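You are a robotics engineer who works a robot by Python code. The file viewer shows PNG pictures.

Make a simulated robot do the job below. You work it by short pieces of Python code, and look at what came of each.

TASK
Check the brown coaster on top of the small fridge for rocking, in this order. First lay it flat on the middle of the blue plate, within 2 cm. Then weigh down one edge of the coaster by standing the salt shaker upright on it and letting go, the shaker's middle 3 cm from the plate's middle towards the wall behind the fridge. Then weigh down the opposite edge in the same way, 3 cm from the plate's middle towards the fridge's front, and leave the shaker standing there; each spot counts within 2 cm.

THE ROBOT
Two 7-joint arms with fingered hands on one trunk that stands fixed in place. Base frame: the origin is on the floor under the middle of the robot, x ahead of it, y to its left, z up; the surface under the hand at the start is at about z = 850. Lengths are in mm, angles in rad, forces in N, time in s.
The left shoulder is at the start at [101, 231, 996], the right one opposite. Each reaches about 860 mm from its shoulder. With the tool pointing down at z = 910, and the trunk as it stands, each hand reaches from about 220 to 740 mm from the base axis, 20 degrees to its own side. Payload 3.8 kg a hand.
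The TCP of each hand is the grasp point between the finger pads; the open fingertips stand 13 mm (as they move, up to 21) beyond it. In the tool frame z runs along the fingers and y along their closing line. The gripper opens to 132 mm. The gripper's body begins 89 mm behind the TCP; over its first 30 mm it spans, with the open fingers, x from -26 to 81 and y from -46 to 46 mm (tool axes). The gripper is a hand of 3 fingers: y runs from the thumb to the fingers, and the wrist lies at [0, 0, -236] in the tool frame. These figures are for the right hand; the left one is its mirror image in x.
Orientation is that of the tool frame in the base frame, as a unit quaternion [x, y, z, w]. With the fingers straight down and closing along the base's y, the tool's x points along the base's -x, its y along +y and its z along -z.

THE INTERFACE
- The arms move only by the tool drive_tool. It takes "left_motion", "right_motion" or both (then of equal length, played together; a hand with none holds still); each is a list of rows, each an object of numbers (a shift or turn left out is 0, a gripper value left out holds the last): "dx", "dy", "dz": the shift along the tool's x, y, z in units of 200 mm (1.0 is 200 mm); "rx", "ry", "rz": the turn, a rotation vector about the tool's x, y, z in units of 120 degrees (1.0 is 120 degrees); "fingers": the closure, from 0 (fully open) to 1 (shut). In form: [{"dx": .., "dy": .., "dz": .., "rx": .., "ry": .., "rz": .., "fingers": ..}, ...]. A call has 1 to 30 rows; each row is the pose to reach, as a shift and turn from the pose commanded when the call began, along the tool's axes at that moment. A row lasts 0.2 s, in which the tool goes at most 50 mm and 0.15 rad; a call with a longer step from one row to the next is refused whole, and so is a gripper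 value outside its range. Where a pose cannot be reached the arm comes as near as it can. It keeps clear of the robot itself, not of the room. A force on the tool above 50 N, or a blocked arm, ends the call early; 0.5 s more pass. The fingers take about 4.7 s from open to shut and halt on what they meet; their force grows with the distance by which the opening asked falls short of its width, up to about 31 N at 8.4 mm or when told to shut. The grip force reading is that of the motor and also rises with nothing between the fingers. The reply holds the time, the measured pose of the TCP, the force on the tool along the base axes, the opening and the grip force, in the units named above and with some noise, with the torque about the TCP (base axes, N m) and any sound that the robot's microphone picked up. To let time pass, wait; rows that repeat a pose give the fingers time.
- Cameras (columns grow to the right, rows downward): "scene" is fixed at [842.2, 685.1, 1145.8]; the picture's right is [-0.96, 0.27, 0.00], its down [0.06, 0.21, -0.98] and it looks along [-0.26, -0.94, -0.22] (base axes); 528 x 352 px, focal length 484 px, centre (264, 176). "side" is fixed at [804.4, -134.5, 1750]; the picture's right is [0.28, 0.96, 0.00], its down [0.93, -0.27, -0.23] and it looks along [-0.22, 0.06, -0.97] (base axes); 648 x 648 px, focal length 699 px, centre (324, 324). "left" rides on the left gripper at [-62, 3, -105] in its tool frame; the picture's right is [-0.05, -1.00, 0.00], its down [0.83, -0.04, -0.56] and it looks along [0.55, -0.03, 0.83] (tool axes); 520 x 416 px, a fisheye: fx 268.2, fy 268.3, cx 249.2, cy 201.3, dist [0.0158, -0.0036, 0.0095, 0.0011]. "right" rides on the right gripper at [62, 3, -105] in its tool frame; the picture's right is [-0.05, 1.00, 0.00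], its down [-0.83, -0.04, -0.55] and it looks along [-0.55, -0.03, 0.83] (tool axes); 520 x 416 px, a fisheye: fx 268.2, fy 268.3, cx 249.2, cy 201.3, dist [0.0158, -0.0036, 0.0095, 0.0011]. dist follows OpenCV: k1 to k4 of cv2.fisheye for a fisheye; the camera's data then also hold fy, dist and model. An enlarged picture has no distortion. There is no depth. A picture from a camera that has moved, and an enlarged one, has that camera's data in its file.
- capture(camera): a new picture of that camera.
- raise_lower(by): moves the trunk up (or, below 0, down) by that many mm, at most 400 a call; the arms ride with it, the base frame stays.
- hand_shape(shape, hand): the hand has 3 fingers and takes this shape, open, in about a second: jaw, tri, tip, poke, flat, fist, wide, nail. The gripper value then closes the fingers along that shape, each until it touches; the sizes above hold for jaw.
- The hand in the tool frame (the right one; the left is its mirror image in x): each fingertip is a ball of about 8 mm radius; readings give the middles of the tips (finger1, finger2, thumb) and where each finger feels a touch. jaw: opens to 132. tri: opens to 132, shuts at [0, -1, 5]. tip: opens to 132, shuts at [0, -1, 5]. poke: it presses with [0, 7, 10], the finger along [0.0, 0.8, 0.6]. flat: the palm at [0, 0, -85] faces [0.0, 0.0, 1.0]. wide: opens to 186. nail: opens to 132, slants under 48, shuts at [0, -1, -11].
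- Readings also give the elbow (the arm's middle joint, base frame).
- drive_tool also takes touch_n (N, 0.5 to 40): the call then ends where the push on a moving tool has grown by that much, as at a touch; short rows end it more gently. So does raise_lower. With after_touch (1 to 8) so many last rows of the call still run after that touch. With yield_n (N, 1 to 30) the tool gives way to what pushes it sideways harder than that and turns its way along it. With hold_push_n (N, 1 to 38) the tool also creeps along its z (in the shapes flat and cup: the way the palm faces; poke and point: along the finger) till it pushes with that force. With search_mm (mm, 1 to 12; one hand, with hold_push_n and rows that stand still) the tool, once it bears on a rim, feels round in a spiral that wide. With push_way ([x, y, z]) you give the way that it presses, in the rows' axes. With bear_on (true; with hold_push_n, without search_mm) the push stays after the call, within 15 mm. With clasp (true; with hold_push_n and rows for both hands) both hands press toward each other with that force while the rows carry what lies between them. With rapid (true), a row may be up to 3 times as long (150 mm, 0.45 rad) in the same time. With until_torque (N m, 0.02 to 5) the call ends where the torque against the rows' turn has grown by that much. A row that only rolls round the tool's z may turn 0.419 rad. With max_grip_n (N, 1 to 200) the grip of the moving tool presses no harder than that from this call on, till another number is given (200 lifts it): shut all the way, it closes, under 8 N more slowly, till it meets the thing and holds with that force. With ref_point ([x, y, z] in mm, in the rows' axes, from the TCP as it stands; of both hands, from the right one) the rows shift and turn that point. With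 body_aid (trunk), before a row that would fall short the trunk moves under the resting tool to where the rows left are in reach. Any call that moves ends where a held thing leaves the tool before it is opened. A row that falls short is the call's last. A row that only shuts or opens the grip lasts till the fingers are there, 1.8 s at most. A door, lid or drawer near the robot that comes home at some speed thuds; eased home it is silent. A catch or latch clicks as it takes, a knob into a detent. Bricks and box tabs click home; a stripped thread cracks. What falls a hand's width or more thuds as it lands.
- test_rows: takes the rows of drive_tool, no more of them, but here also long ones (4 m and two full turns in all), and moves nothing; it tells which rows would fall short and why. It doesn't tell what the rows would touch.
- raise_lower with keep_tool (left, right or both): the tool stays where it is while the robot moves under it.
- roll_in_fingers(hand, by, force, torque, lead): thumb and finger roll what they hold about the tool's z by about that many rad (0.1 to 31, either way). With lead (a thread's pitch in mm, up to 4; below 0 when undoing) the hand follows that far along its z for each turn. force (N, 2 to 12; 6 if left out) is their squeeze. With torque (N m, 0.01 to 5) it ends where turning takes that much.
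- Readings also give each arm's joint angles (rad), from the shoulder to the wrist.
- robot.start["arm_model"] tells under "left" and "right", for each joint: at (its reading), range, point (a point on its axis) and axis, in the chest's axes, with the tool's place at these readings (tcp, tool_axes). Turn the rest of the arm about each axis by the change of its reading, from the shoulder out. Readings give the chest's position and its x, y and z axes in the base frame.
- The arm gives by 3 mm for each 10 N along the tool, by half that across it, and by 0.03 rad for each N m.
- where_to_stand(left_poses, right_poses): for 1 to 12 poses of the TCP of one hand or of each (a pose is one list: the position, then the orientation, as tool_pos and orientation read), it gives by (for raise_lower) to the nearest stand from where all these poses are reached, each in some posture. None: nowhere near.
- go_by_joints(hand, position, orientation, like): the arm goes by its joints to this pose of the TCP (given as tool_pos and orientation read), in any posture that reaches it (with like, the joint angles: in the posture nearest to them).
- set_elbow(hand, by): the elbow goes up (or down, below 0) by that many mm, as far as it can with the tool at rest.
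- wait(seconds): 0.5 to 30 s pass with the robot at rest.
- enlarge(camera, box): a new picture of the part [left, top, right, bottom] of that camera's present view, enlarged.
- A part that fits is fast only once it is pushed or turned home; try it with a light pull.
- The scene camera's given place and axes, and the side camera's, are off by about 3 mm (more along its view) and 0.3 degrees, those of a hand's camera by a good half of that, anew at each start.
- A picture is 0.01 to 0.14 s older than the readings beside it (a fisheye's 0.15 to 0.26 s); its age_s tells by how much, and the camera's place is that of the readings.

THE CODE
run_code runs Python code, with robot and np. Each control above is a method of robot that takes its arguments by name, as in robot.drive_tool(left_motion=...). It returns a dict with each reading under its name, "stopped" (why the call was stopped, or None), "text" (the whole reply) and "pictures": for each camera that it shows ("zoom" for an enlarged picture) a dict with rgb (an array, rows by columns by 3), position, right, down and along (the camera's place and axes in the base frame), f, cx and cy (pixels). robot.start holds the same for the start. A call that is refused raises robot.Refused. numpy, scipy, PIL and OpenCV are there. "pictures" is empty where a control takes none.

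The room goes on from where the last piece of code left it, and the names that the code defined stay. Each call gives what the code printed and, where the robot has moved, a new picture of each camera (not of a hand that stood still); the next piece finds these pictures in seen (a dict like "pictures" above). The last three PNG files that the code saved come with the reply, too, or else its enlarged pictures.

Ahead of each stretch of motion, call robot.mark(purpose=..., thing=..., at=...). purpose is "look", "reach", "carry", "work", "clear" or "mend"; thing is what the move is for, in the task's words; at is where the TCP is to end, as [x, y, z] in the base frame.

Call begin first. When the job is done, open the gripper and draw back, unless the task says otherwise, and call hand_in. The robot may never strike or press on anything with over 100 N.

Request:
begin()

```text
The code runs in /workdir/runs/start0.
clock: 0.0
left_tool_pos: [549.1, 202.0, 1115.7]
left_orientation: [-0.001, 1.0, 0.001, 0.0]
left_ft_force: [0.2, -0.3, 0.2]
left_wrist_torque: [0.01, 0.0, 0.0]
left_finger_gap: 132.1
left_finger_force: 0.1
left_shape: jaw
left_fingertips: [[-11.9, 73.6, 5.4], [13.0, 74.1, 5.1], [-0.5, -75.2, 4.1]]
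left_joint angles: [2.932, 1.0, -1.792, 0.991, -0.969, 2.011, -0.958]
left_elbow: [318.9, 333.8, 1211.8]
right_tool_pos: [494.3, -283.2, 1017.2]
right_orientation: [-0.001, 1.0, 0.0, 0.0]
right_ft_force: [0.0, 0.9, 0.5]
right_wrist_torque: [0.02, 0.02, 0.0]
right_finger_gap: 131.7
right_finger_force: 0.1
right_shape: jaw
right_fingertips: [[11.3, 74.4, 4.8], [-11.9, 74.7, 4.7], [0.0, -75.0, 3.3]]
right_joint angles: [2.512, 1.435, -1.274, 1.607, -1.152, 2.011, 2.405]
right_elbow: [299.0, -459.7, 1118.5]
trunk travel left (down, up): [-274.0, 207.0]
chest position: [59.9, -0.7, 978.5]
chest axes: [[0.8291, 0.0003, -0.5591], [-0.0004, 1.0, 0.0], [0.5591, 0.0002, 0.8291]]
at 0 s; pictures: scene, right, left, side
```

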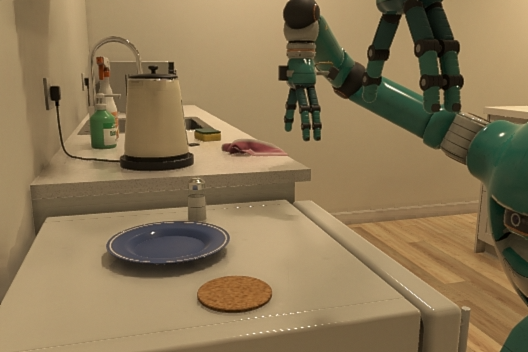

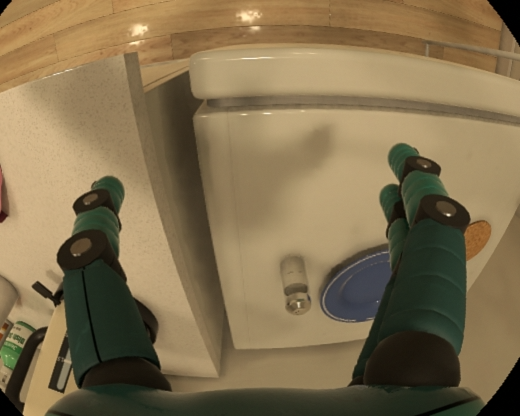

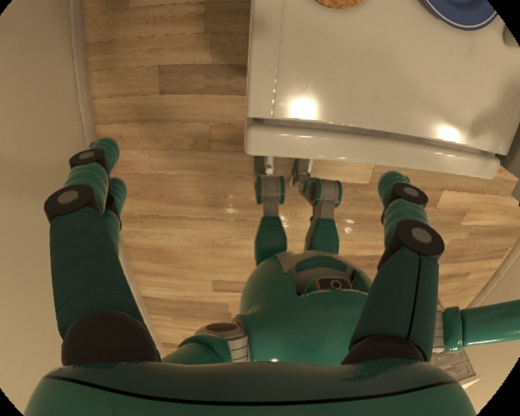

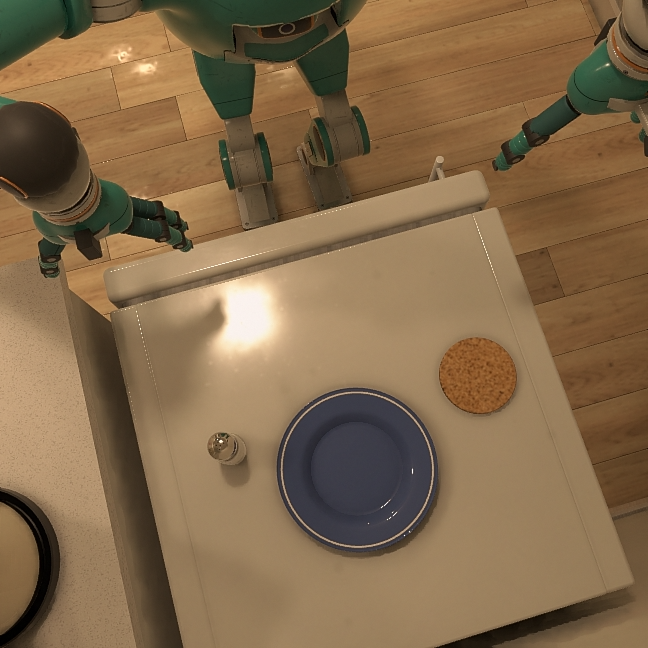

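```python
from PIL import Image
import json
S=robot.start
print(S.keys())
for k,v in S['pictures'].items():
    print(k,{a:(b if a!='rgb' else b.shape) for a,b in v.items()})
print(S['arm_model'])
Z={}
def zoom(cam,box,name):
    r=robot.enlarge(camera=cam,box=box)
    p=r['pictures']['zoom']; Z[name]=p
    Image.fromarray(p['rgb']).save(name+'.png')
    print(name,{a:(b if a!='rgb' else b.shape) for a,b in p.items()})
    return p
zoom('side',[420,320,536,436],'side_coaster')
zoom('scene',[185,250,285,330],'scene_coaster')
zoom('scene',[160,165,235,240],'scene_shaker')
```

```text
dict_keys(['stopped', 'text', 'clock', 'left_tool_pos', 'left_orientation', 'left_ft_force', 'left_wrist_torque', 'left_finger_gap', 'left_finger_force', 'left_shape', 'left_fingertips', 'left_joint angles', 'left_elbow', 'right_tool_pos', 'right_orientation', 'right_ft_force', 'right_wrist_torque', 'right_finger_gap', 'right_finger_force', 'right_shape', 'right_fingertips', 'right_joint angles', 'right_elbow', 'trunk travel left (down, up)', 'chest position', 'chest axes', 'pictures', 'arm_model'])
scene {'position': array([ 842.2,  685.1, 1145.8]), 'right': array([-0.9625,  0.2712,  0.    ]), 'down': array([ 0.0597,  0.212 , -0.9754]), 'along': array([-0.2645, -0.9389, -0.2203]), 'f': 483.6, 'cx': 264.0, 'cy': 176.0, 'age_s': 0.086, 'rgb': (352, 528, 3)}
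right {'position': array([ 433.4, -278.2, 1122.8]), 'right': array([5.030e-02, 9.987e-01, 5.000e-04]), 'down': array([ 0.8305, -0.0421,  0.5555]), 'along': array([ 0.5548, -0.0275, -0.8315]), 'f': 268.2, 'cx': 249.2, 'cy': 201.3, 'fy': 268.3, 'dist': array([ 0.0158, -0.0036,  0.0095,  0.0011]), 'model': 'fisheye', 'age_s': 0.239, 'rgb': (416, 520, 3)}
left {'position': array([ 608.8,  205. , 1222.6]), 'right': array([ 5.300e-02, -9.986e-01,  2.000e-04]), 'down': array([-0.8301, -0.044 ,  0.5558]), 'along': array([-0.555 , -0.0296, -0.8313]), 'f': 268.2, 'cx': 249.2, 'cy': 201.3, 'fy': 268.3, 'dist': array([ 0.0158, -0.0036,  0.0095,  0.0011]), 'model': 'fisheye', 'age_s': 0.202, 'rgb': (416, 520, 3)}
side {'position': array([ 804.4, -134.5, 1750. ]), 'right': array([0.2759, 0.9612, 0.    ]), 'down': array([ 0.9347, -0.2684, -0.2329]), 'along': array([-0.2239,  0.0643, -0.9725]), 'f': 699.4, 'cx': 324.0, 'cy': 324.0, 'age_s': 0.114, 'rgb': (648, 648, 3)}
{'left': {'at': [2.93163, 1.00095, -1.79228, 0.99082, -0.96936, 2.00992, -0.95784], 'range': [[-1.15192, 2.96706], [-0.40143, 2.56563], [-2.56563, 2.56563], [0.03491, 2.51327], [-2.86234, 2.86234], [-2.00713, 2.00713], [-3.00197, 3.00197]], 'point': [[20.0, 173.9, 0.0], [24.3, 231.0, 38.5], [39.7, 269.2, 126.0], [85.8, 332.4, 339.8], [120.0, 306.9, 429.9], [196.3, 201.7, 585.1], [227.0, 201.6, 539.5]], 'axis': [[0.0, -0.9553, -0.2955], [-0.978, -0.0616, 0.1991], [-0.1593, -0.3952, -0.9047], [0.9246, 0.2614, -0.277], [-0.3766, 0.52, -0.7667], [0.4767, 0.8184, 0.3209], [-0.5588, 0.0003, 0.8293]], 'slides': [False, False, False, False, False, False, False], 'tcp': [328.3, 201.6, 389.1], 'tool_axes': [[-0.8293, -0.0007, -0.5588], [-0.0005, 1.0, -0.0007], [0.5588, -0.0003, -0.8293]]}, 'right': {'at': [2.51223, 1.43501, -1.27426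, 1.60762, -1.15122, 2.00992, 2.40594], 'range': [[-1.15192, 2.96706], [-0.40143, 2.56563], [-2.56563, 2.56563], [0.03491, 2.51327], [-2.86234, 2.86234], [-2.00713, 2.00713], [-3.00197, 3.00197]], 'point': [[20.0, -173.9, 0.0], [32.0, -232.0, 35.2], [56.0, -306.0, 92.7], [120.2, -459.7, 247.8], [153.1, -417.7, 332.1], [206.7, -281.8, 472.2], [237.5, -281.8, 426.6]], 'axis': [[0.0, -0.9553, 0.2955], [0.8084, -0.174, -0.5624], [0.2485, -0.7652, 0.5939], [-0.929, -0.0147, 0.3698], [0.2649, 0.6714, 0.6921], [-0.6144, 0.6707, -0.4155], [0.5601, -0.0001, -0.8285]], 'slides': [False, False, False, False, False, False, False], 'tcp': [339.1, -281.8, 276.4], 'tool_axes': [[-0.8285, -0.0005, -0.5601], [-0.0004, 1.0, -0.0004], [0.5601, -0.0001, -0.8285]]}}
side_coaster {'position': array([ 804.4, -134.5, 1750. ]), 'right': array([0.2759, 0.9612, 0.    ]), 'down': array([ 0.9347, -0.2684, -0.2329]), 'along': array([-0.2239,  0.0643, -0.9725]), 'f': 3907.0, 'cx': -536.3, 'cy': 22.3, 'age_s': 0.114, 'rgb': (648, 648, 3)}
scene_coaster {'position': array([ 842.2,  685.1, 1145.8]), 'right': array([-0.9625,  0.2712,  0.    ]), 'down': array([ 0.0597,  0.212 , -0.9754]), 'along': array([-0.2645, -0.9389, -0.2203]), 'f': 2127.6, 'cx': 391.6, 'cy': -325.6, 'age_s': 0.086, 'rgb': (352, 528, 3)}
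scene_shaker {'position': array([ 842.2,  685.1, 1145.8]), 'right': array([-0.9625,  0.2712,  0.    ]), 'down': array([ 0.0597,  0.212 , -0.9754]), 'along': array([-0.2645, -0.9389, -0.2203]), 'f': 2269.5, 'cx': 576.1, 'cy': 51.6, 'age_s': 0.086, 'rgb': (352, 528, 3)}
at 0 s; pictures: side_coaster.png, scene_coaster.png, scene_shaker.png
```

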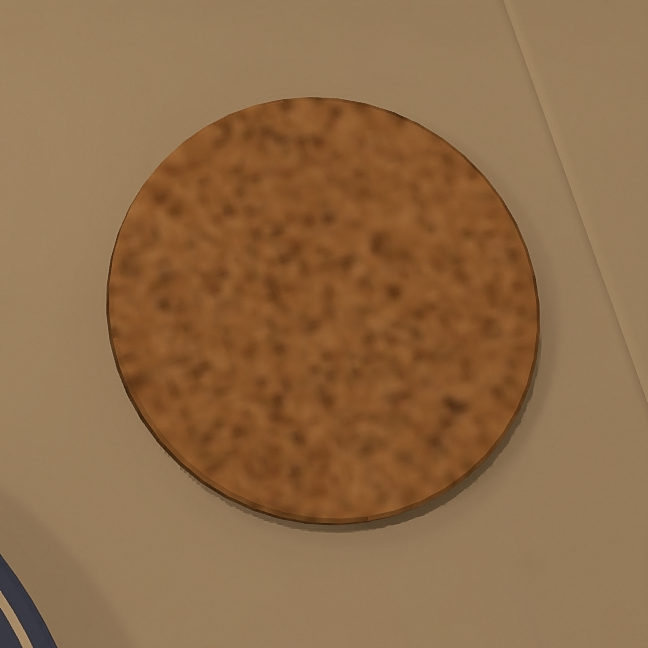

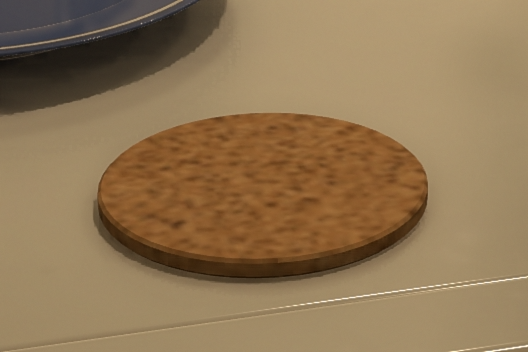

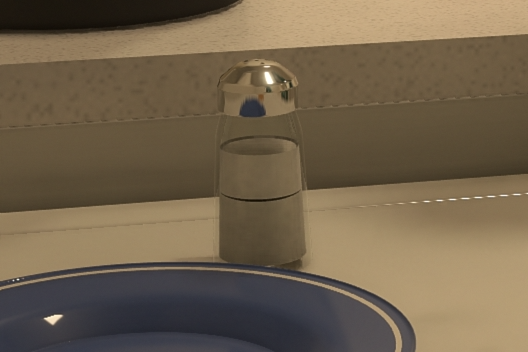

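```python
zoom('side',[265,378,450,563],'side_plate')
zoom('scene',[95,195,245,290],'scene_plate')
zoom('side',[175,395,283,503],'side_shaker')
```

```text
side_plate {'position': array([ 804.4, -134.5, 1750. ]), 'right': array([0.2759, 0.9612, 0.    ]), 'down': array([ 0.9347, -0.2684, -0.2329]), 'along': array([-0.2239,  0.0643, -0.9725]), 'f': 2449.8, 'cx': 206.7, 'cy': -189.1, 'age_s': 0.114, 'rgb': (648, 648, 3)}
scene_plate {'position': array([ 842.2,  685.1, 1145.8]), 'right': array([-0.9625,  0.2712,  0.    ]), 'down': array([ 0.0597,  0.212 , -0.9754]), 'along': array([-0.2645, -0.9389, -0.2203]), 'f': 1702.1, 'cx': 594.9, 'cy': -58.1, 'age_s': 0.086, 'rgb': (352, 528, 3)}
side_shaker {'position': array([ 804.4, -134.5, 1750. ]), 'right': array([0.2759, 0.9612, 0.    ]), 'down': array([ 0.9347, -0.2684, -0.2329]), 'along': array([-0.2239,  0.0643, -0.9725]), 'f': 4196.4, 'cx': 894.0, 'cy': -426.0, 'age_s': 0.114, 'rgb': (648, 648, 3)}
at 0 s; pictures: side_plate.png, scene_plate.png, side_shaker.png
```

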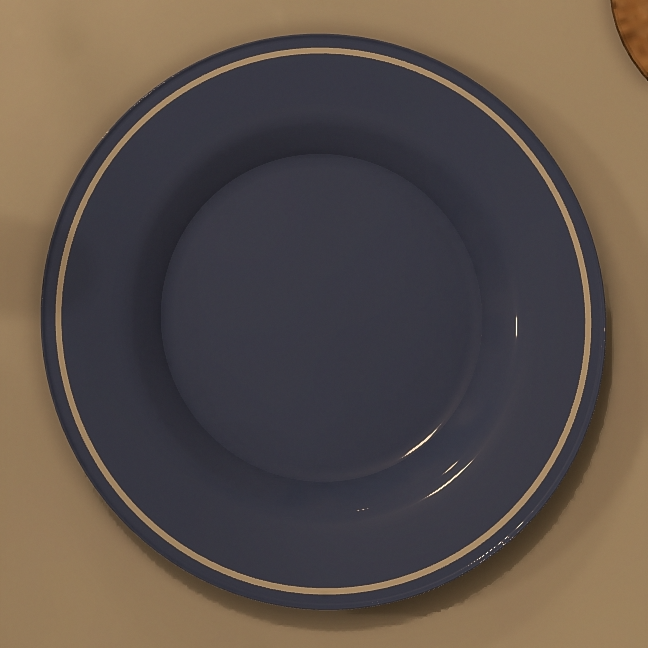

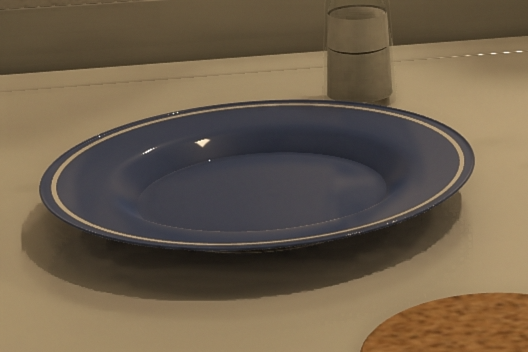

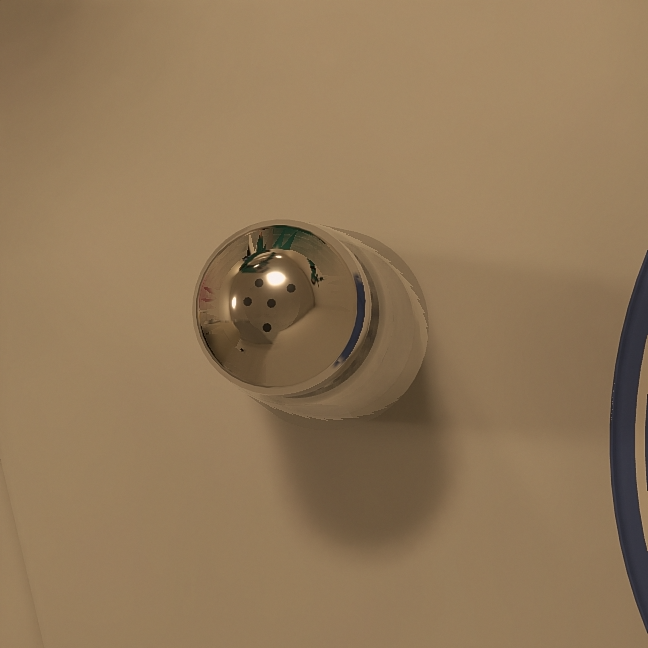

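```python
import cv2
from scipy.optimize import least_squares
from scipy.spatial.transform import Rotation as R
def ray(p,u,v):
    if p.get('model')=='fisheye':
        K=np.array([[p['f'],0,p['cx']],[0,p['fy'],p['cy']],[0,0,1]])
        x,y=cv2.fisheye.undistortPoints(np.array([[[u,v]]],float),K,np.array(p['dist'],float))[0,0]
    else:
        x,y=(u-p['cx'])/p['f'],(v-p['cy'])/p['f']
    d=np.array(p['right'])*x+np.array(p['down'])*y+np.array(p['along'])
    return np.array(p['position'],float),d/np.linalg.norm(d)
def onz(p,u,v,z):
    o,d=ray(p,u,v); return o+d*(z-o[2])/d[2]
def proj(p,P):
    P=np.atleast_2d(P)-p['position']
    c=np.stack([P@p['right'],P@p['down'],P@p['along']],1)
    if p.get('model')=='fisheye':
        K=np.array([[p['f'],0,p['cx']],[0,p['fy'],p['cy']],[0,0,1]])
        return cv2.fisheye.projectPoints(c[None].astype(float),np.zeros(3),np.zeros(3),K,np.array(p['dist'],float))[0][0]
    return np.stack([c[:,0]/c[:,2]*p['f']+p['cx'],c[:,1]/c[:,2]*p['f']+p['cy']],1)
def tri(obs):
    A=np.zeros((3,3));b=np.zeros(3)
    rs=[ray(*o) for o in obs]
    for o,d in rs:
        M=np.eye(3)-np.outer(d,d);A+=M;b+=M@o
    X=np.linalg.solve(A,b)
    return X,[np.linalg.norm(np.cross(X-o,d)) for o,d in rs]
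def circfit(obs,x0):
    def res(x):
        r=[]
        for p,pts in obs:
            for u,v in pts:
                P=onz(p,u,v,x[2]); r.append(np.hypot(P[0]-x[0],P[1]-x[1])-x[3])
        return r
    s=least_squares(res,x0); return s.x,np.std(s.fun)
print('coaster top',circfit([(Z['side_coaster'],[(108,305),(315,97),(539,315),(330,518),(170,160),(478,165),(476,462),(175,456)]),(Z['scene_coaster'],[(99,192),(270,113),(428,183),(262,260),(160,132),(380,136),(150,243),(380,234)])],[720,120,856,50]))
print('plate rim',circfit([(Z['side_plate'],[(41,320),(322,33),(606,320),(325,609)]),(Z['scene_plate'],[(40,190),(475,160),(280,100),(230,251)])],[780,-80,870,100]))
print('plate white',circfit([(Z['side_plate'],[(58,320),(322,50),(588,320),(325,592)]),(Z['scene_plate'],[(53,188),(462,160),(280,104),(230,244)])],[780,-80,870,100]))
print('plate floor',circfit([(Z['side_plate'],[(161,317),(322,153),(483,317),(323,482)]),(Z['scene_plate'],[(138,203),(388,185),(280,152),(200,162)])],[780,-80,860,60]))
print('shaker top',tri([(Z['side_shaker'],271,303),(Z['scene_shaker'],258,61)]))
print('shaker base',tri([(Z['side_shaker'],332,325),(Z['scene_shaker'],262,256)]))
p=S['pictures']['side']
for uv in [(111,312),(497,208),(634,582),(180,648),(440,648)]:
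    print(uv,onz(p,*uv,850))
```

```text
coaster top (array([717.83320985,  98.2853143 , 852.15071513,  49.47759304]), np.float64(0.6335086574549377))
plate rim (array([787.55936553, -86.77045769, 866.53271611,  99.96085657]), np.float64(0.4245756716263742))
plate white (array([787.78983563, -87.06241533, 866.52195506,  93.69552466]), np.float64(0.2900686261921131))
plate floor (array([787.47334393, -86.72107409, 852.9182273 ,  57.86515798]), np.float64(0.5113000920027718))
shaker top (array([ 721.06259153, -235.10552793,  934.24309843]), [np.float64(0.8060483634853459), np.float64(0.8060483634856501)])
shaker base (array([ 721.31233465, -234.31254283,  849.85828971]), [np.float64(0.03639081565338571), np.float64(0.0363908156533781)])
(111, 312) [ 503.35275519 -342.49369386  850.        ]
(497, 208) [504.98774545 199.50297726 850.        ]
(634, 582) [1011.19010346  198.25924894  850.        ]
(180, 648) [ 931.26934186 -349.37172293  850.        ]
(440, 648) [1016.70921748  -51.71022077  850.        ]
at 0 s; pictures: none, as the robot has not moved
```

```python
def Rdown(yaw=0,tilt=0,tdir=0):
    # tool down, yawed about base z; then tilted so that fingers point toward azimuth tdir
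    R0=R.from_quat([0,1,0,0])
    ax=np.array([np.sin(tdir),-np.cos(tdir),0])
    return R.from_rotvec(ax*tilt)*R.from_euler('z',yaw)*R0
def pose(p,r): return [float(a) for a in p]+[float(a) for a in r.as_quat()]
C=np.array([717.8,98.3,0]);PL=np.array([787.5,-86.8,0]);SH=np.array([721.2,-234.7,0])
up=np.array([0,0,1.])
for hand in ['left','right']:
    for yaw in [0,45,90,135,180,-45,-90,-135]:
        r=Rdown(np.radians(yaw))
        out=[]
        for ps in ([C+up*865],[PL+up*872],[C+up*865,PL+up*872,PL+up*920]):
            try:
                a=robot.where_to_stand(**{hand+'_poses':[pose(p,r) for p in ps]})
                out.append(a['text'] if yaw==0 else {k:v for k,v in a.items() if k not in('text','pictures','stopped')})
            except Exception as e: out.append(str(e))
        print(hand,yaw,out)
```

```text
left 0 ['by: None', 'by: None', 'by: None']
left 45 [{'by': None}, {'by': None}, {'by': None}]
left 90 [{'by': None}, {'by': None}, {'by': None}]
left 135 [{'by': None}, {'by': None}, {'by': None}]
left 180 [{'by': None}, {'by': None}, {'by': None}]
left -45 [{'by': None}, {'by': None}, {'by': None}]
left -90 [{'by': None}, {'by': None}, {'by': None}]
left -135 [{'by': None}, {'by': None}, {'by': None}]
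right 0 ['by: None', 'by: None', 'by: None']
right 45 [{'by': None}, {'by': None}, {'by': None}]
right 90 [{'by': None}, {'by': None}, {'by': None}]
right 135 [{'by': None}, {'by': None}, {'by': None}]
right 180 [{'by': None}, {'by': None}, {'by': None}]
right -45 [{'by': None}, {'by': None}, {'by': None}]
right -90 [{'by': None}, {'by': None}, {'by': None}]
right -135 [{'by': None}, {'by': None}, {'by': None}]
at 0 s; pictures: scene, side
```

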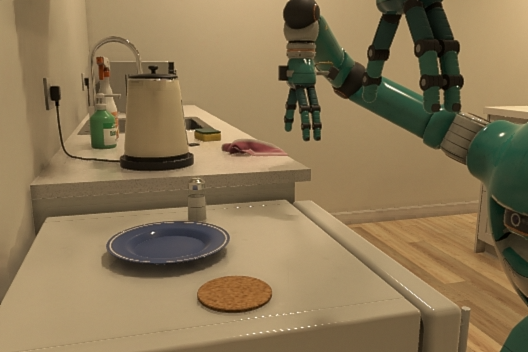

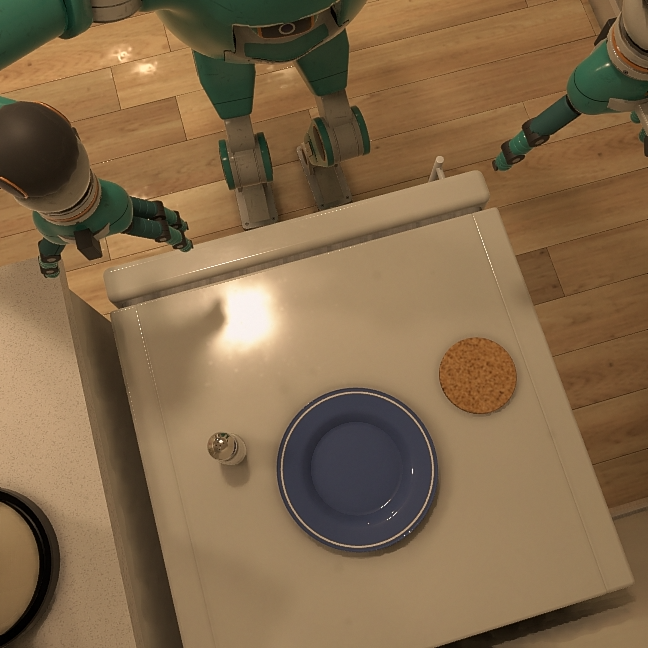

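```python
shl=np.array([101,231,996.]);shr=np.array([101,-231,996.])
def wts(hand,poses):
    try: return robot.where_to_stand(**{hand+'_poses':poses})['by']
    except Exception as e: return str(e)
for hand,sh in [('left',shl),('right',shr)]:
    for nm,P in [('coaster',C+up*865),('plate',PL+up*872)]:
        az=np.arctan2(P[1]-sh[1],P[0]-sh[0])
        for flip in [0,np.pi]:
            out=[]
            for t in [5,10,15,20,25,30,35,40,45,50,60]:
                r=Rdown(az+flip,np.radians(t),az)
                out.append((t,wts(hand,[pose(P,r)])))
            print(hand,nm,round(np.degrees(az)),flip,out)
print(Rdown(0,0.5,0).as_matrix())
```

```text
left coaster -12 0 [(5, None), (10, None), (15, 0.0), (20, 0.0), (25, 0.0), (30, 0.0), (35, 0.0), (40, 0.0), (45, 0.0), (50, 0.0), (60, 0.0)]
left coaster -12 3.141592653589793 [(5, None), (10, None), (15, 0.0), (20, 0.0), (25, 0.0), (30, 0.0), (35, 0.0), (40, 0.0), (45, 0.0), (50, 0.0), (60, 0.0)]
left plate -25 0 [(5, None), (10, None), (15, None), (20, None), (25, None), (30, None), (35, None), (40, None), (45, -100.0), (50, -100.0), (60, -100.0)]
left plate -25 3.141592653589793 [(5, None), (10, None), (15, None), (20, None), (25, None), (30, None), (35, None), (40, None), (45, -100.0), (50, -100.0), (60, -100.0)]
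right coaster 28 0 [(5, None), (10, None), (15, None), (20, None), (25, None), (30, 0.0), (35, 0.0), (40, 0.0), (45, 0.0), (50, 0.0), (60, 0.0)]
right coaster 28 3.141592653589793 [(5, None), (10, None), (15, None), (20, None), (25, None), (30, 0.0), (35, 0.0), (40, 0.0), (45, 0.0), (50, 0.0), (60, 0.0)]
right plate 12 0 [(5, None), (10, None), (15, None), (20, None), (25, None), (30, 0.0), (35, 0.0), (40, 0.0), (45, 0.0), (50, -100.0), (60, 0.0)]
right plate 12 3.141592653589793 [(5, None), (10, None), (15, None), (20, None), (25, None), (30, 0.0), (35, 0.0), (40, 0.0), (45, 0.0), (50, -100.0), (60, 0.0)]
[[-0.87758256  0.          0.47942554]
 [ 0.          1.          0.        ]
 [-0.47942554  0.         -0.87758256]]
at 0 s; pictures: scene, side
```

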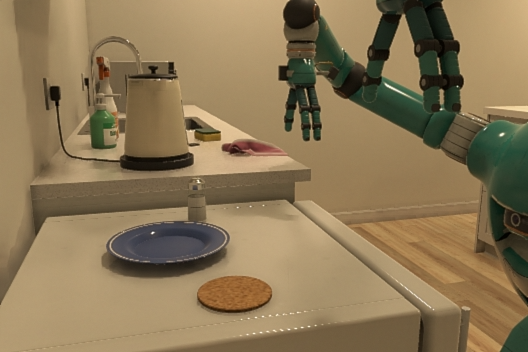

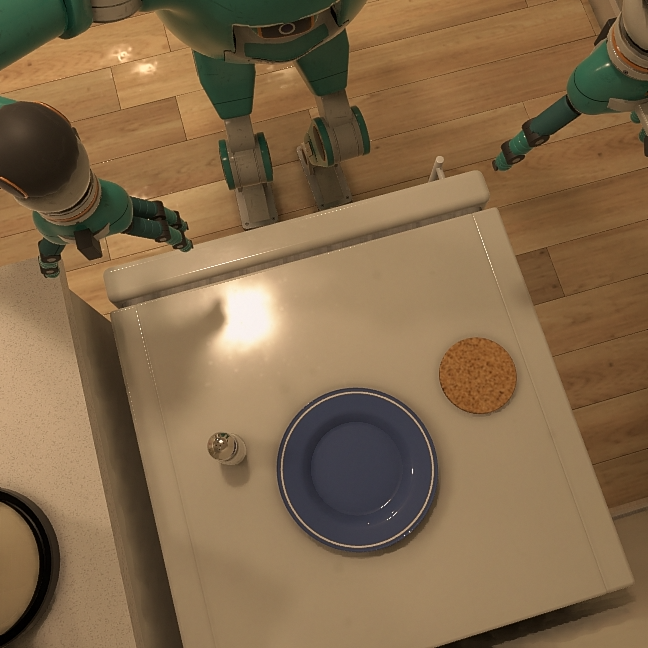

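```python
zoom('scene',[255,50,345,150],'scene_hand')
zoom('side',[20,150,210,300],'side_hand')
cmd={'p':np.array(S['right_tool_pos'],float),'r':R.from_quat(S['right_orientation'])}
def rows_from(poses,p0=None,r0=None):
    p0=cmd['p'] if p0 is None else p0; r0=cmd['r'] if r0 is None else r0
    out=[]
    for q in poses:
        d=r0.inv().apply(np.array(q[0])-p0)/200
        w=(r0.inv()*q[1]).as_rotvec()/np.radians(120)
        row=dict(dx=float(d[0]),dy=float(d[1]),dz=float(d[2]),rx=float(w[0]),ry=float(w[1]),rz=float(w[2]))
        if len(q)>2 and q[2] is not None: row['fingers']=float(q[2])
        out.append(row)
    return out
rad=np.radians
for t in [24,27,30,33]:
    rc=Rdown(rad(28),rad(t),rad(28)); rp=Rdown(rad(12),rad(t),rad(12))
    a=robot.test_rows(right_motion=rows_from([(C+up*920,rc),(C+up*863,rc),(C+up*915,rc),(PL+up*915,rp),(PL+up*870,rp)]))
    print(t,a['text'])
for t in [35,40,45,50]:
    rs=Rdown(rad(5),rad(t),rad(5)); rp=Rdown(rad(11),rad(t),rad(11))
    a=robot.test_rows(right_motion=rows_from([(SH+up*960,rs),(SH+up*900,rs),(SH+up*945,rs),(PL+[30,0,945],rp),(PL+[30,0,910],rp),(PL+[-30,0,910],rp)]))
    print(t,a['text'])
```

```text
scene_hand {'position': array([ 842.2,  685.1, 1145.8]), 'right': array([-0.9625,  0.2712,  0.    ]), 'down': array([ 0.0597,  0.212 , -0.9754]), 'along': array([-0.2645, -0.9389, -0.2203]), 'f': 1702.1, 'cx': 137.3, 'cy': 443.5, 'age_s': 0.086, 'rgb': (352, 528, 3)}
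side_hand {'position': array([ 804.4, -134.5, 1750. ]), 'right': array([0.2759, 0.9612, 0.    ]), 'down': array([ 0.9347, -0.2684, -0.2329]), 'along': array([-0.2239,  0.0643, -0.9725]), 'f': 2385.3, 'cx': 1036.8, 'cy': 661.6, 'age_s': 0.114, 'rgb': (648, 648, 3)}
24 every row is in reach
right fingertips at the last pose, as now bent (base frame): [[765.0, -15.0, 861.0], [786.0, -11.0, 871.0], [806.0, -159.0, 867.0]]
27 every row is in reach
right fingertips at the last pose, as now bent (base frame): [[765.0, -15.0, 861.0], [786.0, -11.0, 872.0], [806.0, -159.0, 867.0]]
30 every row is in reach
right fingertips at the last pose, as now bent (base frame): [[766.0, -15.0, 860.0], [786.0, -11.0, 872.0], [806.0, -159.0, 867.0]]
33 every row is in reach
right fingertips at the last pose, as now bent (base frame): [[766.0, -15.0, 860.0], [786.0, -11.0, 873.0], [806.0, -159.0, 867.0]]
35 every row is in reach
right fingertips at the last pose, as now bent (base frame): [[738.0, -14.0, 900.0], [757.0, -11.0, 913.0], [775.0, -159.0, 907.0]]
40 every row is in reach
right fingertips at the last pose, as now bent (base frame): [[739.0, -14.0, 899.0], [757.0, -11.0, 915.0], [775.0, -159.0, 908.0]]
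45 every row is in reach
right fingertips at the last pose, as now bent (base frame): [[740.0, -14.0, 899.0], [756.0, -11.0, 916.0], [776.0, -159.0, 908.0]]
50 every row is in reach
right fingertips at the last pose, as now bent (base frame): [[741.0, -14.0, 898.0], [756.0, -11.0, 917.0], [776.0, -159.0, 908.0]]
at 0 s; pictures: scene, side, scene_hand.png, side_hand.png
```

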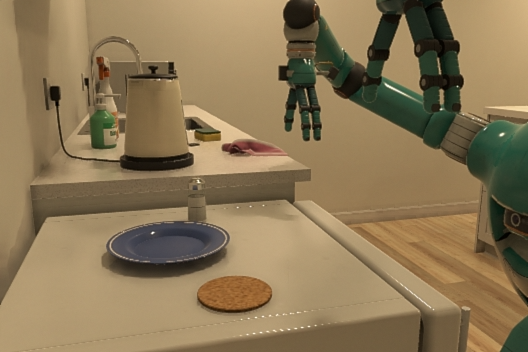

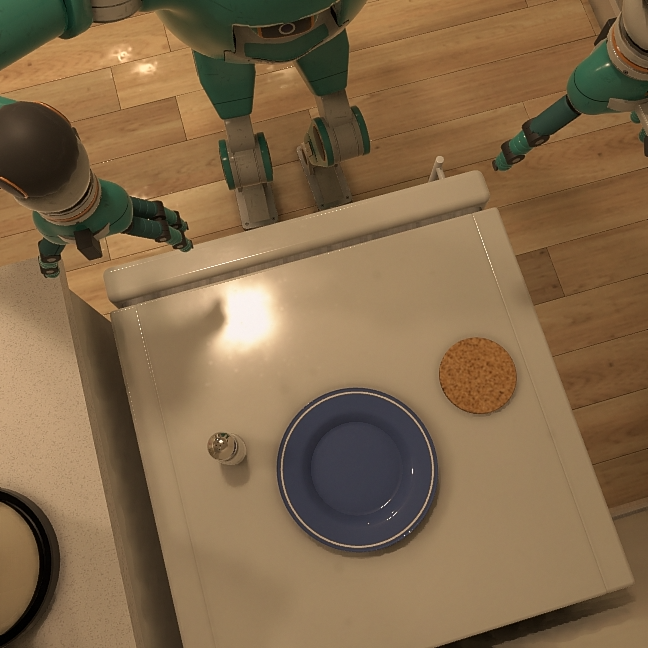

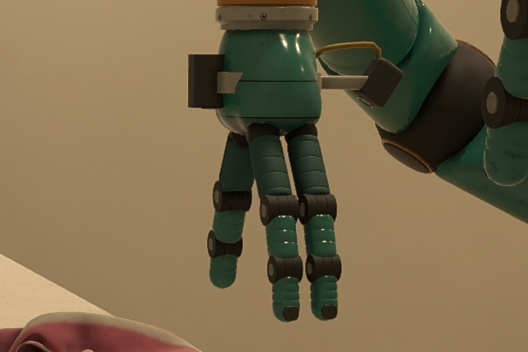

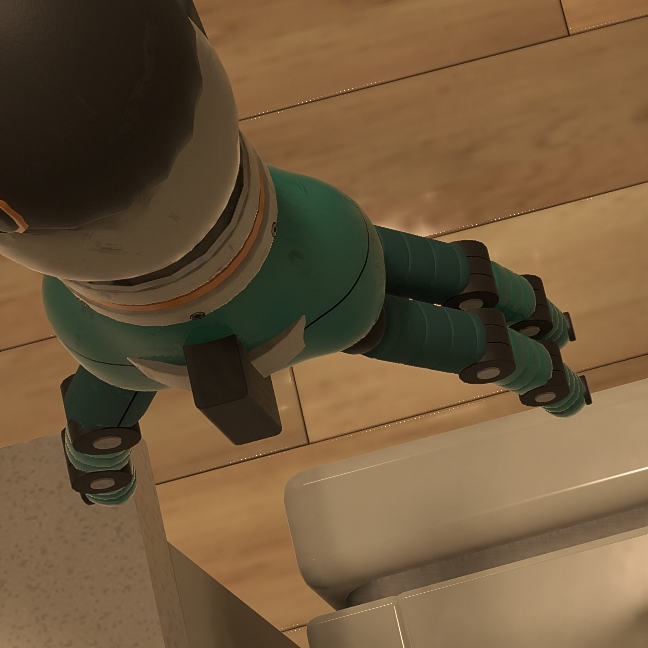

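```python
for t in [6,12,15,18,20,22]:
    rc=Rdown(rad(28),rad(t),rad(28)); rp=Rdown(rad(12),rad(t),rad(12))
    a=robot.test_rows(right_motion=rows_from([(C+up*910,rc),(C+up*863,rc),(C+up*905,rc),(PL+up*905,rp),(PL+up*870,rp)]))
    print(t,a['text'])
AM=S['arm_model']['right']
def fk(q,chest_p=S['chest position'],chest_ax=S['chest axes']):
    pts=[np.array(p,float) for p in AM['point']]; axs=[np.array(a,float) for a in AM['axis']]
    tcp=np.array(AM['tcp'],float); T=np.array(AM['tool_axes'],float).T
    for i in range(7):
        r=R.from_rotvec(axs[i]/np.linalg.norm(axs[i])*(q[i]-AM['at'][i]))
        for j in range(i+1,7):
            pts[j]=pts[i]+r.apply(pts[j]-pts[i]); axs[j]=r.apply(axs[j])
        tcp=pts[i]+r.apply(tcp-pts[i]); T=r.as_matrix()@T
    A=np.array(chest_ax).T; c=np.array(chest_p)
    return c+A@tcp, A@T, [c+A@p for p in pts]
print(fk(S['right_joint angles']))
```

```text
6 right hand would fall short: row 1, 2, 3, 4, 5 (row 1: the arm is stretched; short by 100.0 mm and 0.122 rad; no clear posture reaches the last pose from here; it does with the tool turned by [0.105, -0.506, 0.0] rad about the base axes; with body_aid the robot looks for a place from which the rows are in reach)
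right fingertips at the last pose, as now bent (base frame): [[762.0, -16.0, 864.0], [786.0, -11.0, 867.0], [804.0, -159.0, 867.0]]
12 right hand would fall short: row 1, 2, 3, 4, 5 (row 1: the arm is stretched; short by 66.0 mm and 0.07 rad; no clear posture reaches the last pose from here; it does with the tool turned by [0.105, -0.506, 0.0] rad about the base axes; with body_aid the robot looks for a place from which the rows are in reach)
right fingertips at the last pose, as now bent (base frame): [[763.0, -16.0, 863.0], [786.0, -11.0, 868.0], [805.0, -159.0, 867.0]]
15 right hand would fall short: row 1, 2, 3, 4, 5 (row 1: the arm is stretched; short by 50.0 mm and 0.052 rad; no clear posture reaches the last pose from here; it does with the tool turned by [0.419, -0.297, 0.105] rad about the base axes; with body_aid the robot looks for a place from which the rows are in reach)
right fingertips at the last pose, as now bent (base frame): [[763.0, -16.0, 863.0], [786.0, -11.0, 869.0], [805.0, -159.0, 867.0]]
18 right hand would fall short: row 1, 2, 3, 4, 5 (row 1: the arm is stretched; short by 29.0 mm and 0.035 rad; no clear posture reaches the last pose from here; it does with the tool turned by [0.052, -0.262, 0.0] rad about the base axes; with body_aid the robot looks for a place from which the rows are in reach)
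right fingertips at the last pose, as now bent (base frame): [[764.0, -16.0, 862.0], [786.0, -11.0, 870.0], [805.0, -159.0, 867.0]]
20 right hand would fall short: row 1, 3, 4, 5 (row 1: the arm is stretched; short by 16.0 mm and 0.017 rad; no clear posture reaches the last pose from here; it does with the tool turned by [0.052, -0.262, 0.0] rad about the base axes; with body_aid the robot looks for a place from which the rows are in reach)
right fingertips at the last pose, as now bent (base frame): [[764.0, -15.0, 862.0], [786.0, -11.0, 870.0], [805.0, -159.0, 867.0]]
22 every row is in reach
right fingertips at the last pose, as now bent (base frame): [[764.0, -15.0, 861.0], [786.0, -11.0, 871.0], [806.0, -159.0, 867.0]]
(array([ 495.74296884, -282.69699669, 1018.11478641]), array([[-1.00006117e+00, -1.09455719e-03,  9.31674546e-04],
       [-1.00060159e-03,  9.99999233e-01, -9.24984010e-04],
       [-9.30760553e-04, -9.35178796e-04, -1.00006108e+00]]), [array([  76.55156, -174.594  ,  967.318  ]), array([ 106.20598419, -232.68417513,  989.78881724]), array([ 158.28632946, -306.66650538, 1024.0352154 ]), array([ 298.30140108, -460.3190795 , 1116.71613812]), array([ 372.71539247, -418.35018572, 1168.23131221]), array([ 495.49695847, -282.50204753, 1254.47738936]), array([ 495.52546641, -282.54743132, 1199.45016003])])
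at 0 s; pictures: scene, side
```

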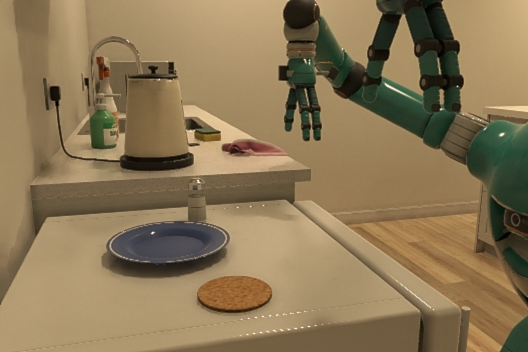

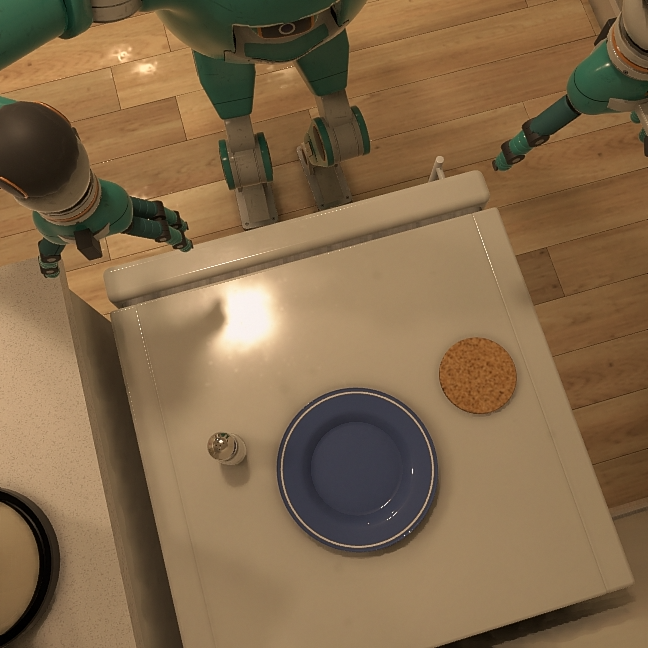

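```python
robot.mark(purpose='reach',thing='brown coaster',at=[714,96,863])
a=robot.hand_shape(shape='tip',hand='right'); print(a['text'])
```

```text
clock: 0.9
left_tool_pos: [549.2, 201.8, 1115.7]
left_orientation: [0.0, 1.0, 0.001, 0.0]
left_ft_force: [0.7, -0.1, 0.2]
left_wrist_torque: [0.02, -0.03, 0.0]
left_finger_gap: 132.1
left_finger_force: 0.1
left_shape: jaw
left_fingertips: [[-11.9, 73.6, 5.4], [13.0, 74.1, 5.1], [-0.5, -75.2, 4.1]]
left_joint angles: [2.932, 1.002, -1.792, 0.991, -0.969, 2.011, -0.958]
left_elbow: [318.9, 333.8, 1211.8]
right_tool_pos: [494.2, -283.4, 1017.3]
right_orientation: [0.0, 1.0, 0.0, 0.0]
right_ft_force: [0.0, 0.1, -0.1]
right_wrist_torque: [-0.01, 0.01, -0.01]
right_finger_gap: 131.7
right_finger_force: 0.0
right_shape: tip
right_fingertips: [[11.3, 74.4, 4.8], [-11.9, 74.7, 4.7], [0.0, -75.0, 3.3]]
right_joint angles: [2.512, 1.435, -1.274, 1.607, -1.152, 2.011, 2.405]
right_elbow: [299.0, -459.7, 1118.5]
trunk travel left (down, up): [-274.0, 207.0]
chest position: [59.9, -0.7, 978.5]
chest axes: [[0.8291, 0.0, -0.5591], [0.0, 1.0, 0.0], [0.5591, 0.0, 0.8291]]
at 1 s; pictures: scene, side
```

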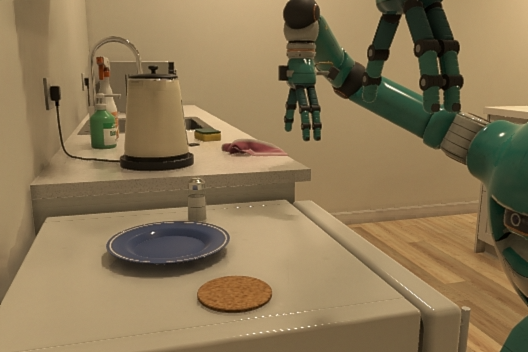

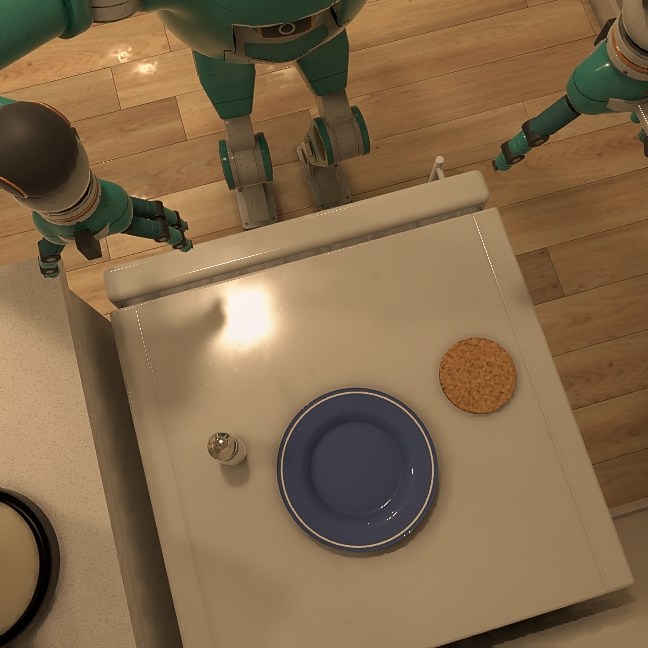

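```python
from scipy.spatial.transform import Slerp
last=a
def cur(a=None):
    a=last if a is None else a
    return np.array(a['right_tool_pos'],float),R.from_quat(a['right_orientation'])
def tips(a=None):
    a=last if a is None else a
    p,r=cur(a); return p+r.apply(np.array(a['right_fingertips'],float))
def show(a):
    print('\n'.join(l for l in a['text'].split('\n') if not l.startswith('left_') and not l.startswith('chest axes')))
    print('stopped:',a['stopped'],'| tips base',np.round(tips(a),1).tolist())
def pinch_pose(F,T,az,tilt,mid):
    F=np.array(F,float);T=np.array(T,float);u=(F-T)/np.linalg.norm(F-T)
    ax=np.cross(u,[0,1,0]); Ra=R.from_rotvec(ax/max(np.linalg.norm(ax),1e-9)*np.arccos(u[1]))
    r=Rdown(az,tilt,az)*Ra
    return np.array(mid)-r.apply((F+T)/2),r
def bez(ctrl,s):
    c=[np.array(x,float) for x in ctrl]
    while len(c)>1: c=[(1-s)*c[i]+s*c[i+1] for i in range(len(c)-1)]
    return c[0]
def path(ctrl,r0,r1,n,f0=None,f1=None,rend=1.0,rstart=0.0):
    ss=np.linspace(0,1,400);P=np.array([bez(ctrl,s) for s in ss]);L=np.r_[0,np.cumsum(np.linalg.norm(np.diff(P,axis=0),axis=1))]
    sl=Slerp([0,1],R.concatenate([r0,r1]));out=[]
    sm=lambda t:(lambda t:t*t*(3-2*t))(min(max(t,0),1))
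    for i in range(1,n+1):
        t=i/n;s=np.interp(sm(t)*L[-1],L,ss)
        out.append((bez(ctrl,s),sl(sm((t-rstart)/(rend-rstart))),None if f1 is None else f0+(f1-f0)*sm(t)))
    return out
def go(poses,test=False,**kw):
    global last
    p,r=cur(); rows=rows_from(poses,p,r)
    if test: 
        t=robot.test_rows(right_motion=rows)['text']; print(t); return t
    last=robot.drive_tool(right_motion=rows,**kw); show(last); return last
TILT=rad(28)
p1,r1=pinch_pose([11.5,66,7],[0,-66,6],rad(28),TILT,C+up*890)
p0,r0=cur()
ps=path([p0,p0+(p1-p0)*[.5,.5,.15],p1+[-10,-10,45],p1],r0,r1,16,0,0.12,rend=0.85)
print(p1)
if 'every row is in reach' in go(ps,test=True): go(ps)
```

```text
[719.8279049   98.75749724 898.42560372]
every row is in reach
right fingertips at the last pose, as now bent (base frame): [[683.0, 165.0, 892.0], [702.0, 173.0, 904.0], [752.0, 33.0, 892.0]]
clock: 4.5
right_tool_pos: [720.8, 99.4, 899.0]
right_orientation: [-0.195, 0.951, 0.071, 0.231]
right_ft_force: [0.8, 0.1, -0.5]
right_wrist_torque: [0.04, 0.02, 0.02]
right_finger_gap: 115.4
right_finger_force: 0.1
right_shape: tip
right_fingertips: [[12.1, 66.3, 6.0], [-12.3, 66.4, 6.3], [-0.5, -66.6, 3.8]]
right_joint angles: [2.395, 0.382, -1.356, 0.723, -1.585, 1.269, 2.053]
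right_elbow: [415.3, -159.7, 1057.0]
right joints allow a turn about the tool's z of: [0.873, -5.061]
trunk travel left (down, up): [-274.0, 207.0]
chest position: [59.9, -0.7, 978.4]
stopped: None | tips base [[686.6, 157.3, 891.0], [706.7, 165.7, 902.2], [749.6, 39.6, 892.9]]
at 4 s; pictures: scene, right, side
```

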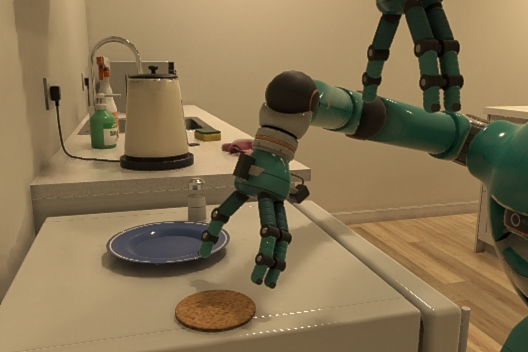

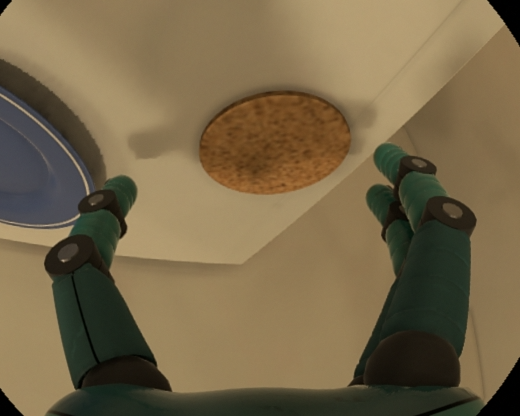

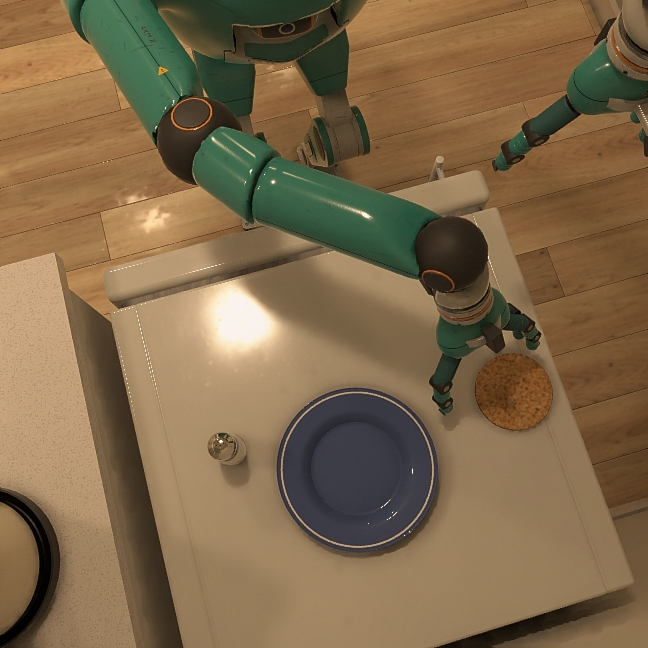

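```python
zoom('side',[456,334,572,450],'side_coaster2')
zoom('scene',[165,265,275,345],'scene_coaster2')
zoom('right',[185,70,365,214],'right_coaster2')
```

```text
side_coaster2 {'position': array([ 804.4, -134.5, 1750. ]), 'right': array([0.2759, 0.9612, 0.    ]), 'down': array([ 0.9347, -0.2684, -0.2329]), 'along': array([-0.2239,  0.0643, -0.9725]), 'f': 3907.0, 'cx': -737.4, 'cy': -55.9, 'age_s': 0.102, 'rgb': (648, 648, 3)}
scene_coaster2 {'position': array([ 842.2,  685.1, 1145.8]), 'right': array([-0.9625,  0.2712,  0.    ]), 'down': array([ 0.0597,  0.212 , -0.9754]), 'along': array([-0.2645, -0.9389, -0.2203]), 'f': 2127.6, 'cx': 457.6, 'cy': -391.6, 'age_s': 0.107, 'rgb': (352, 528, 3)}
right_coaster2 {'position': array([627.8,  59.3, 962.8]), 'right': array([-0.3617,  0.9298,  0.0685]), 'down': array([0.4679, 0.1175, 0.8759]), 'along': array([ 0.8064,  0.3488, -0.4776]), 'f': 679.0, 'cx': 179.5, 'cy': 435.5, 'age_s': 0.227, 'rgb': (520, 520, 3)}
at 4 s; pictures: side_coaster2.png, scene_coaster2.png, right_coaster2.png
```

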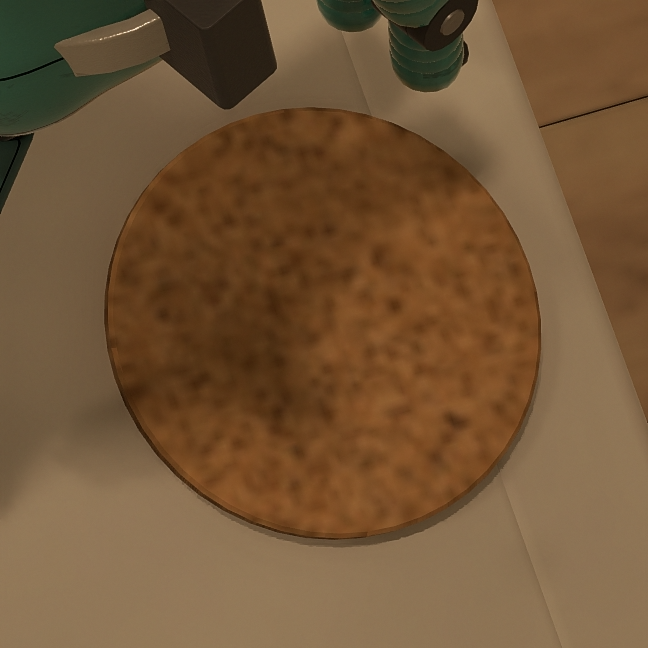

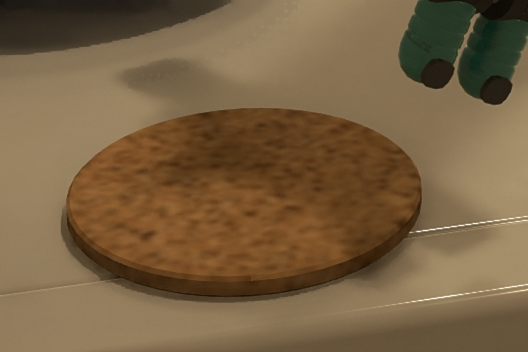

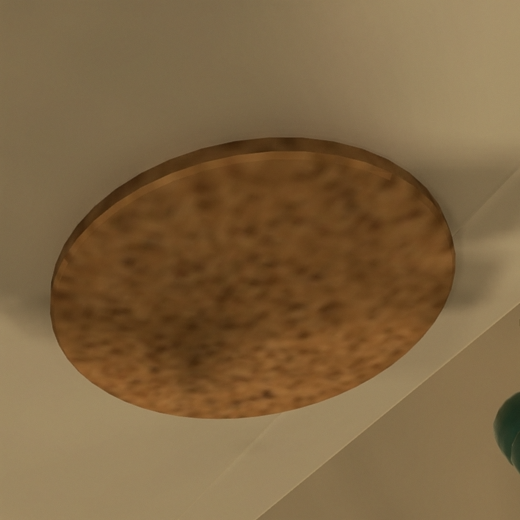

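```python
o_side=(Z['side_coaster2'],[(107,310),(315,107),(541,330),(335,534),(168,170),(475,176),(478,474),(175,471)])
o_scene=(Z['scene_coaster2'],[(67,205),(255,108),(422,187),(235,279),(130,133),(370,131),(130,264),(370,244)])
o_right=(Z['right_coaster2'],[(51,308),(285,149),(455,258),(222,418),(130,197),(400,178),(380,366),(100,385)])
print('side+scene',circfit([o_side,o_scene],[750,137,852,50]))
print('side+right',circfit([o_side,o_right],[750,137,852,50]))
print('all',circfit([o_side,o_scene,o_right],[750,137,852,50]))
def circz(p,pts,z):
    P=np.array([onz(p,u,v,z)[:2] for u,v in pts])
    s=least_squares(lambda x:np.hypot(*(P-x[:2]).T)-x[2],[*P.mean(0),50]);return np.round(s.x,1),round(np.std(s.fun),2)
for z in [850,852,854,856,858]:
    print(z,circz(*o_side,z),circz(*o_scene,z),circz(*o_right,z))
# fridge left edge
for z in [847,850]:
    print([np.round(onz(Z['side_coaster2'],u,v,z),1) for u,v in [(494,0),(648,420)]],[np.round(onz(Z['right_coaster2'],u,v,z),1) for u,v in [(258,520),(520,302)]])
# camera check against fingertips
print(proj(Z['side_coaster2'],tips()),proj(Z['scene_coaster2'],tips()),proj(seen['right'],tips()))
```

```text
side+scene (array([750.69951956, 135.84000494, 852.36086997,  49.61375023]), np.float64(0.588978160980002))
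side+right (array([750.403742  , 135.34310794, 851.73994101,  50.44367922]), np.float64(1.161732136903999))
all (array([750.34533326, 135.16836315, 851.95569706,  50.14913148]), np.float64(1.0690832158097243))
850 (array([750.6, 136.5,  49.8]), np.float64(0.61)) (array([749.9, 131.4,  50. ]), np.float64(0.56)) (array([752.2, 135.9,  52. ]), np.float64(0.84))
852 (array([750.7, 135.9,  49.7]), np.float64(0.61)) (array([750.5, 135.2,  49.6]), np.float64(0.56)) (array([750. , 134.6,  51. ]), np.float64(0.82))
854 (array([750.9, 135.3,  49.5]), np.float64(0.61)) (array([751.1, 138.9,  49.3]), np.float64(0.56)) (array([747.7, 133.2,  50.1]), np.float64(0.81))
856 (array([751. , 134.7,  49.4]), np.float64(0.61)) (array([751.8, 142.7,  49. ]), np.float64(0.55)) (array([745.5, 131.8,  49.2]), np.float64(0.79))
858 (array([751.1, 134.1,  49.3]), np.float64(0.61)) (array([752.4, 146.4,  48.6]), np.float64(0.55)) (array([743.3, 130.5,  48.3]), np.float64(0.78))
[array([690.1, 201.8, 847. ]), array([793.4, 201.5, 847. ])] [array([892. , 210.5, 847. ]), array([728.1, 208.3, 847. ])]
[array([690.4, 200.7, 850. ]), array([793.4, 200.4, 850. ])] [array([885.1, 206.6, 850. ]), array([725.5, 204.4, 850. ])]
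[[362.82573469  -4.10919437]
 [442.97091732  59.38428371]
 [-43.56375317 407.82189124]] [[481.21369954  65.27860418]
 [419.20195321  48.62577725]
 [191.05945903 -68.225609  ]] [[385.20564905 151.34382142]
 [376.2431478  194.15968592]
 [116.24803301 188.33667856]]
at 4 s; pictures: none, as the robot has not moved
```

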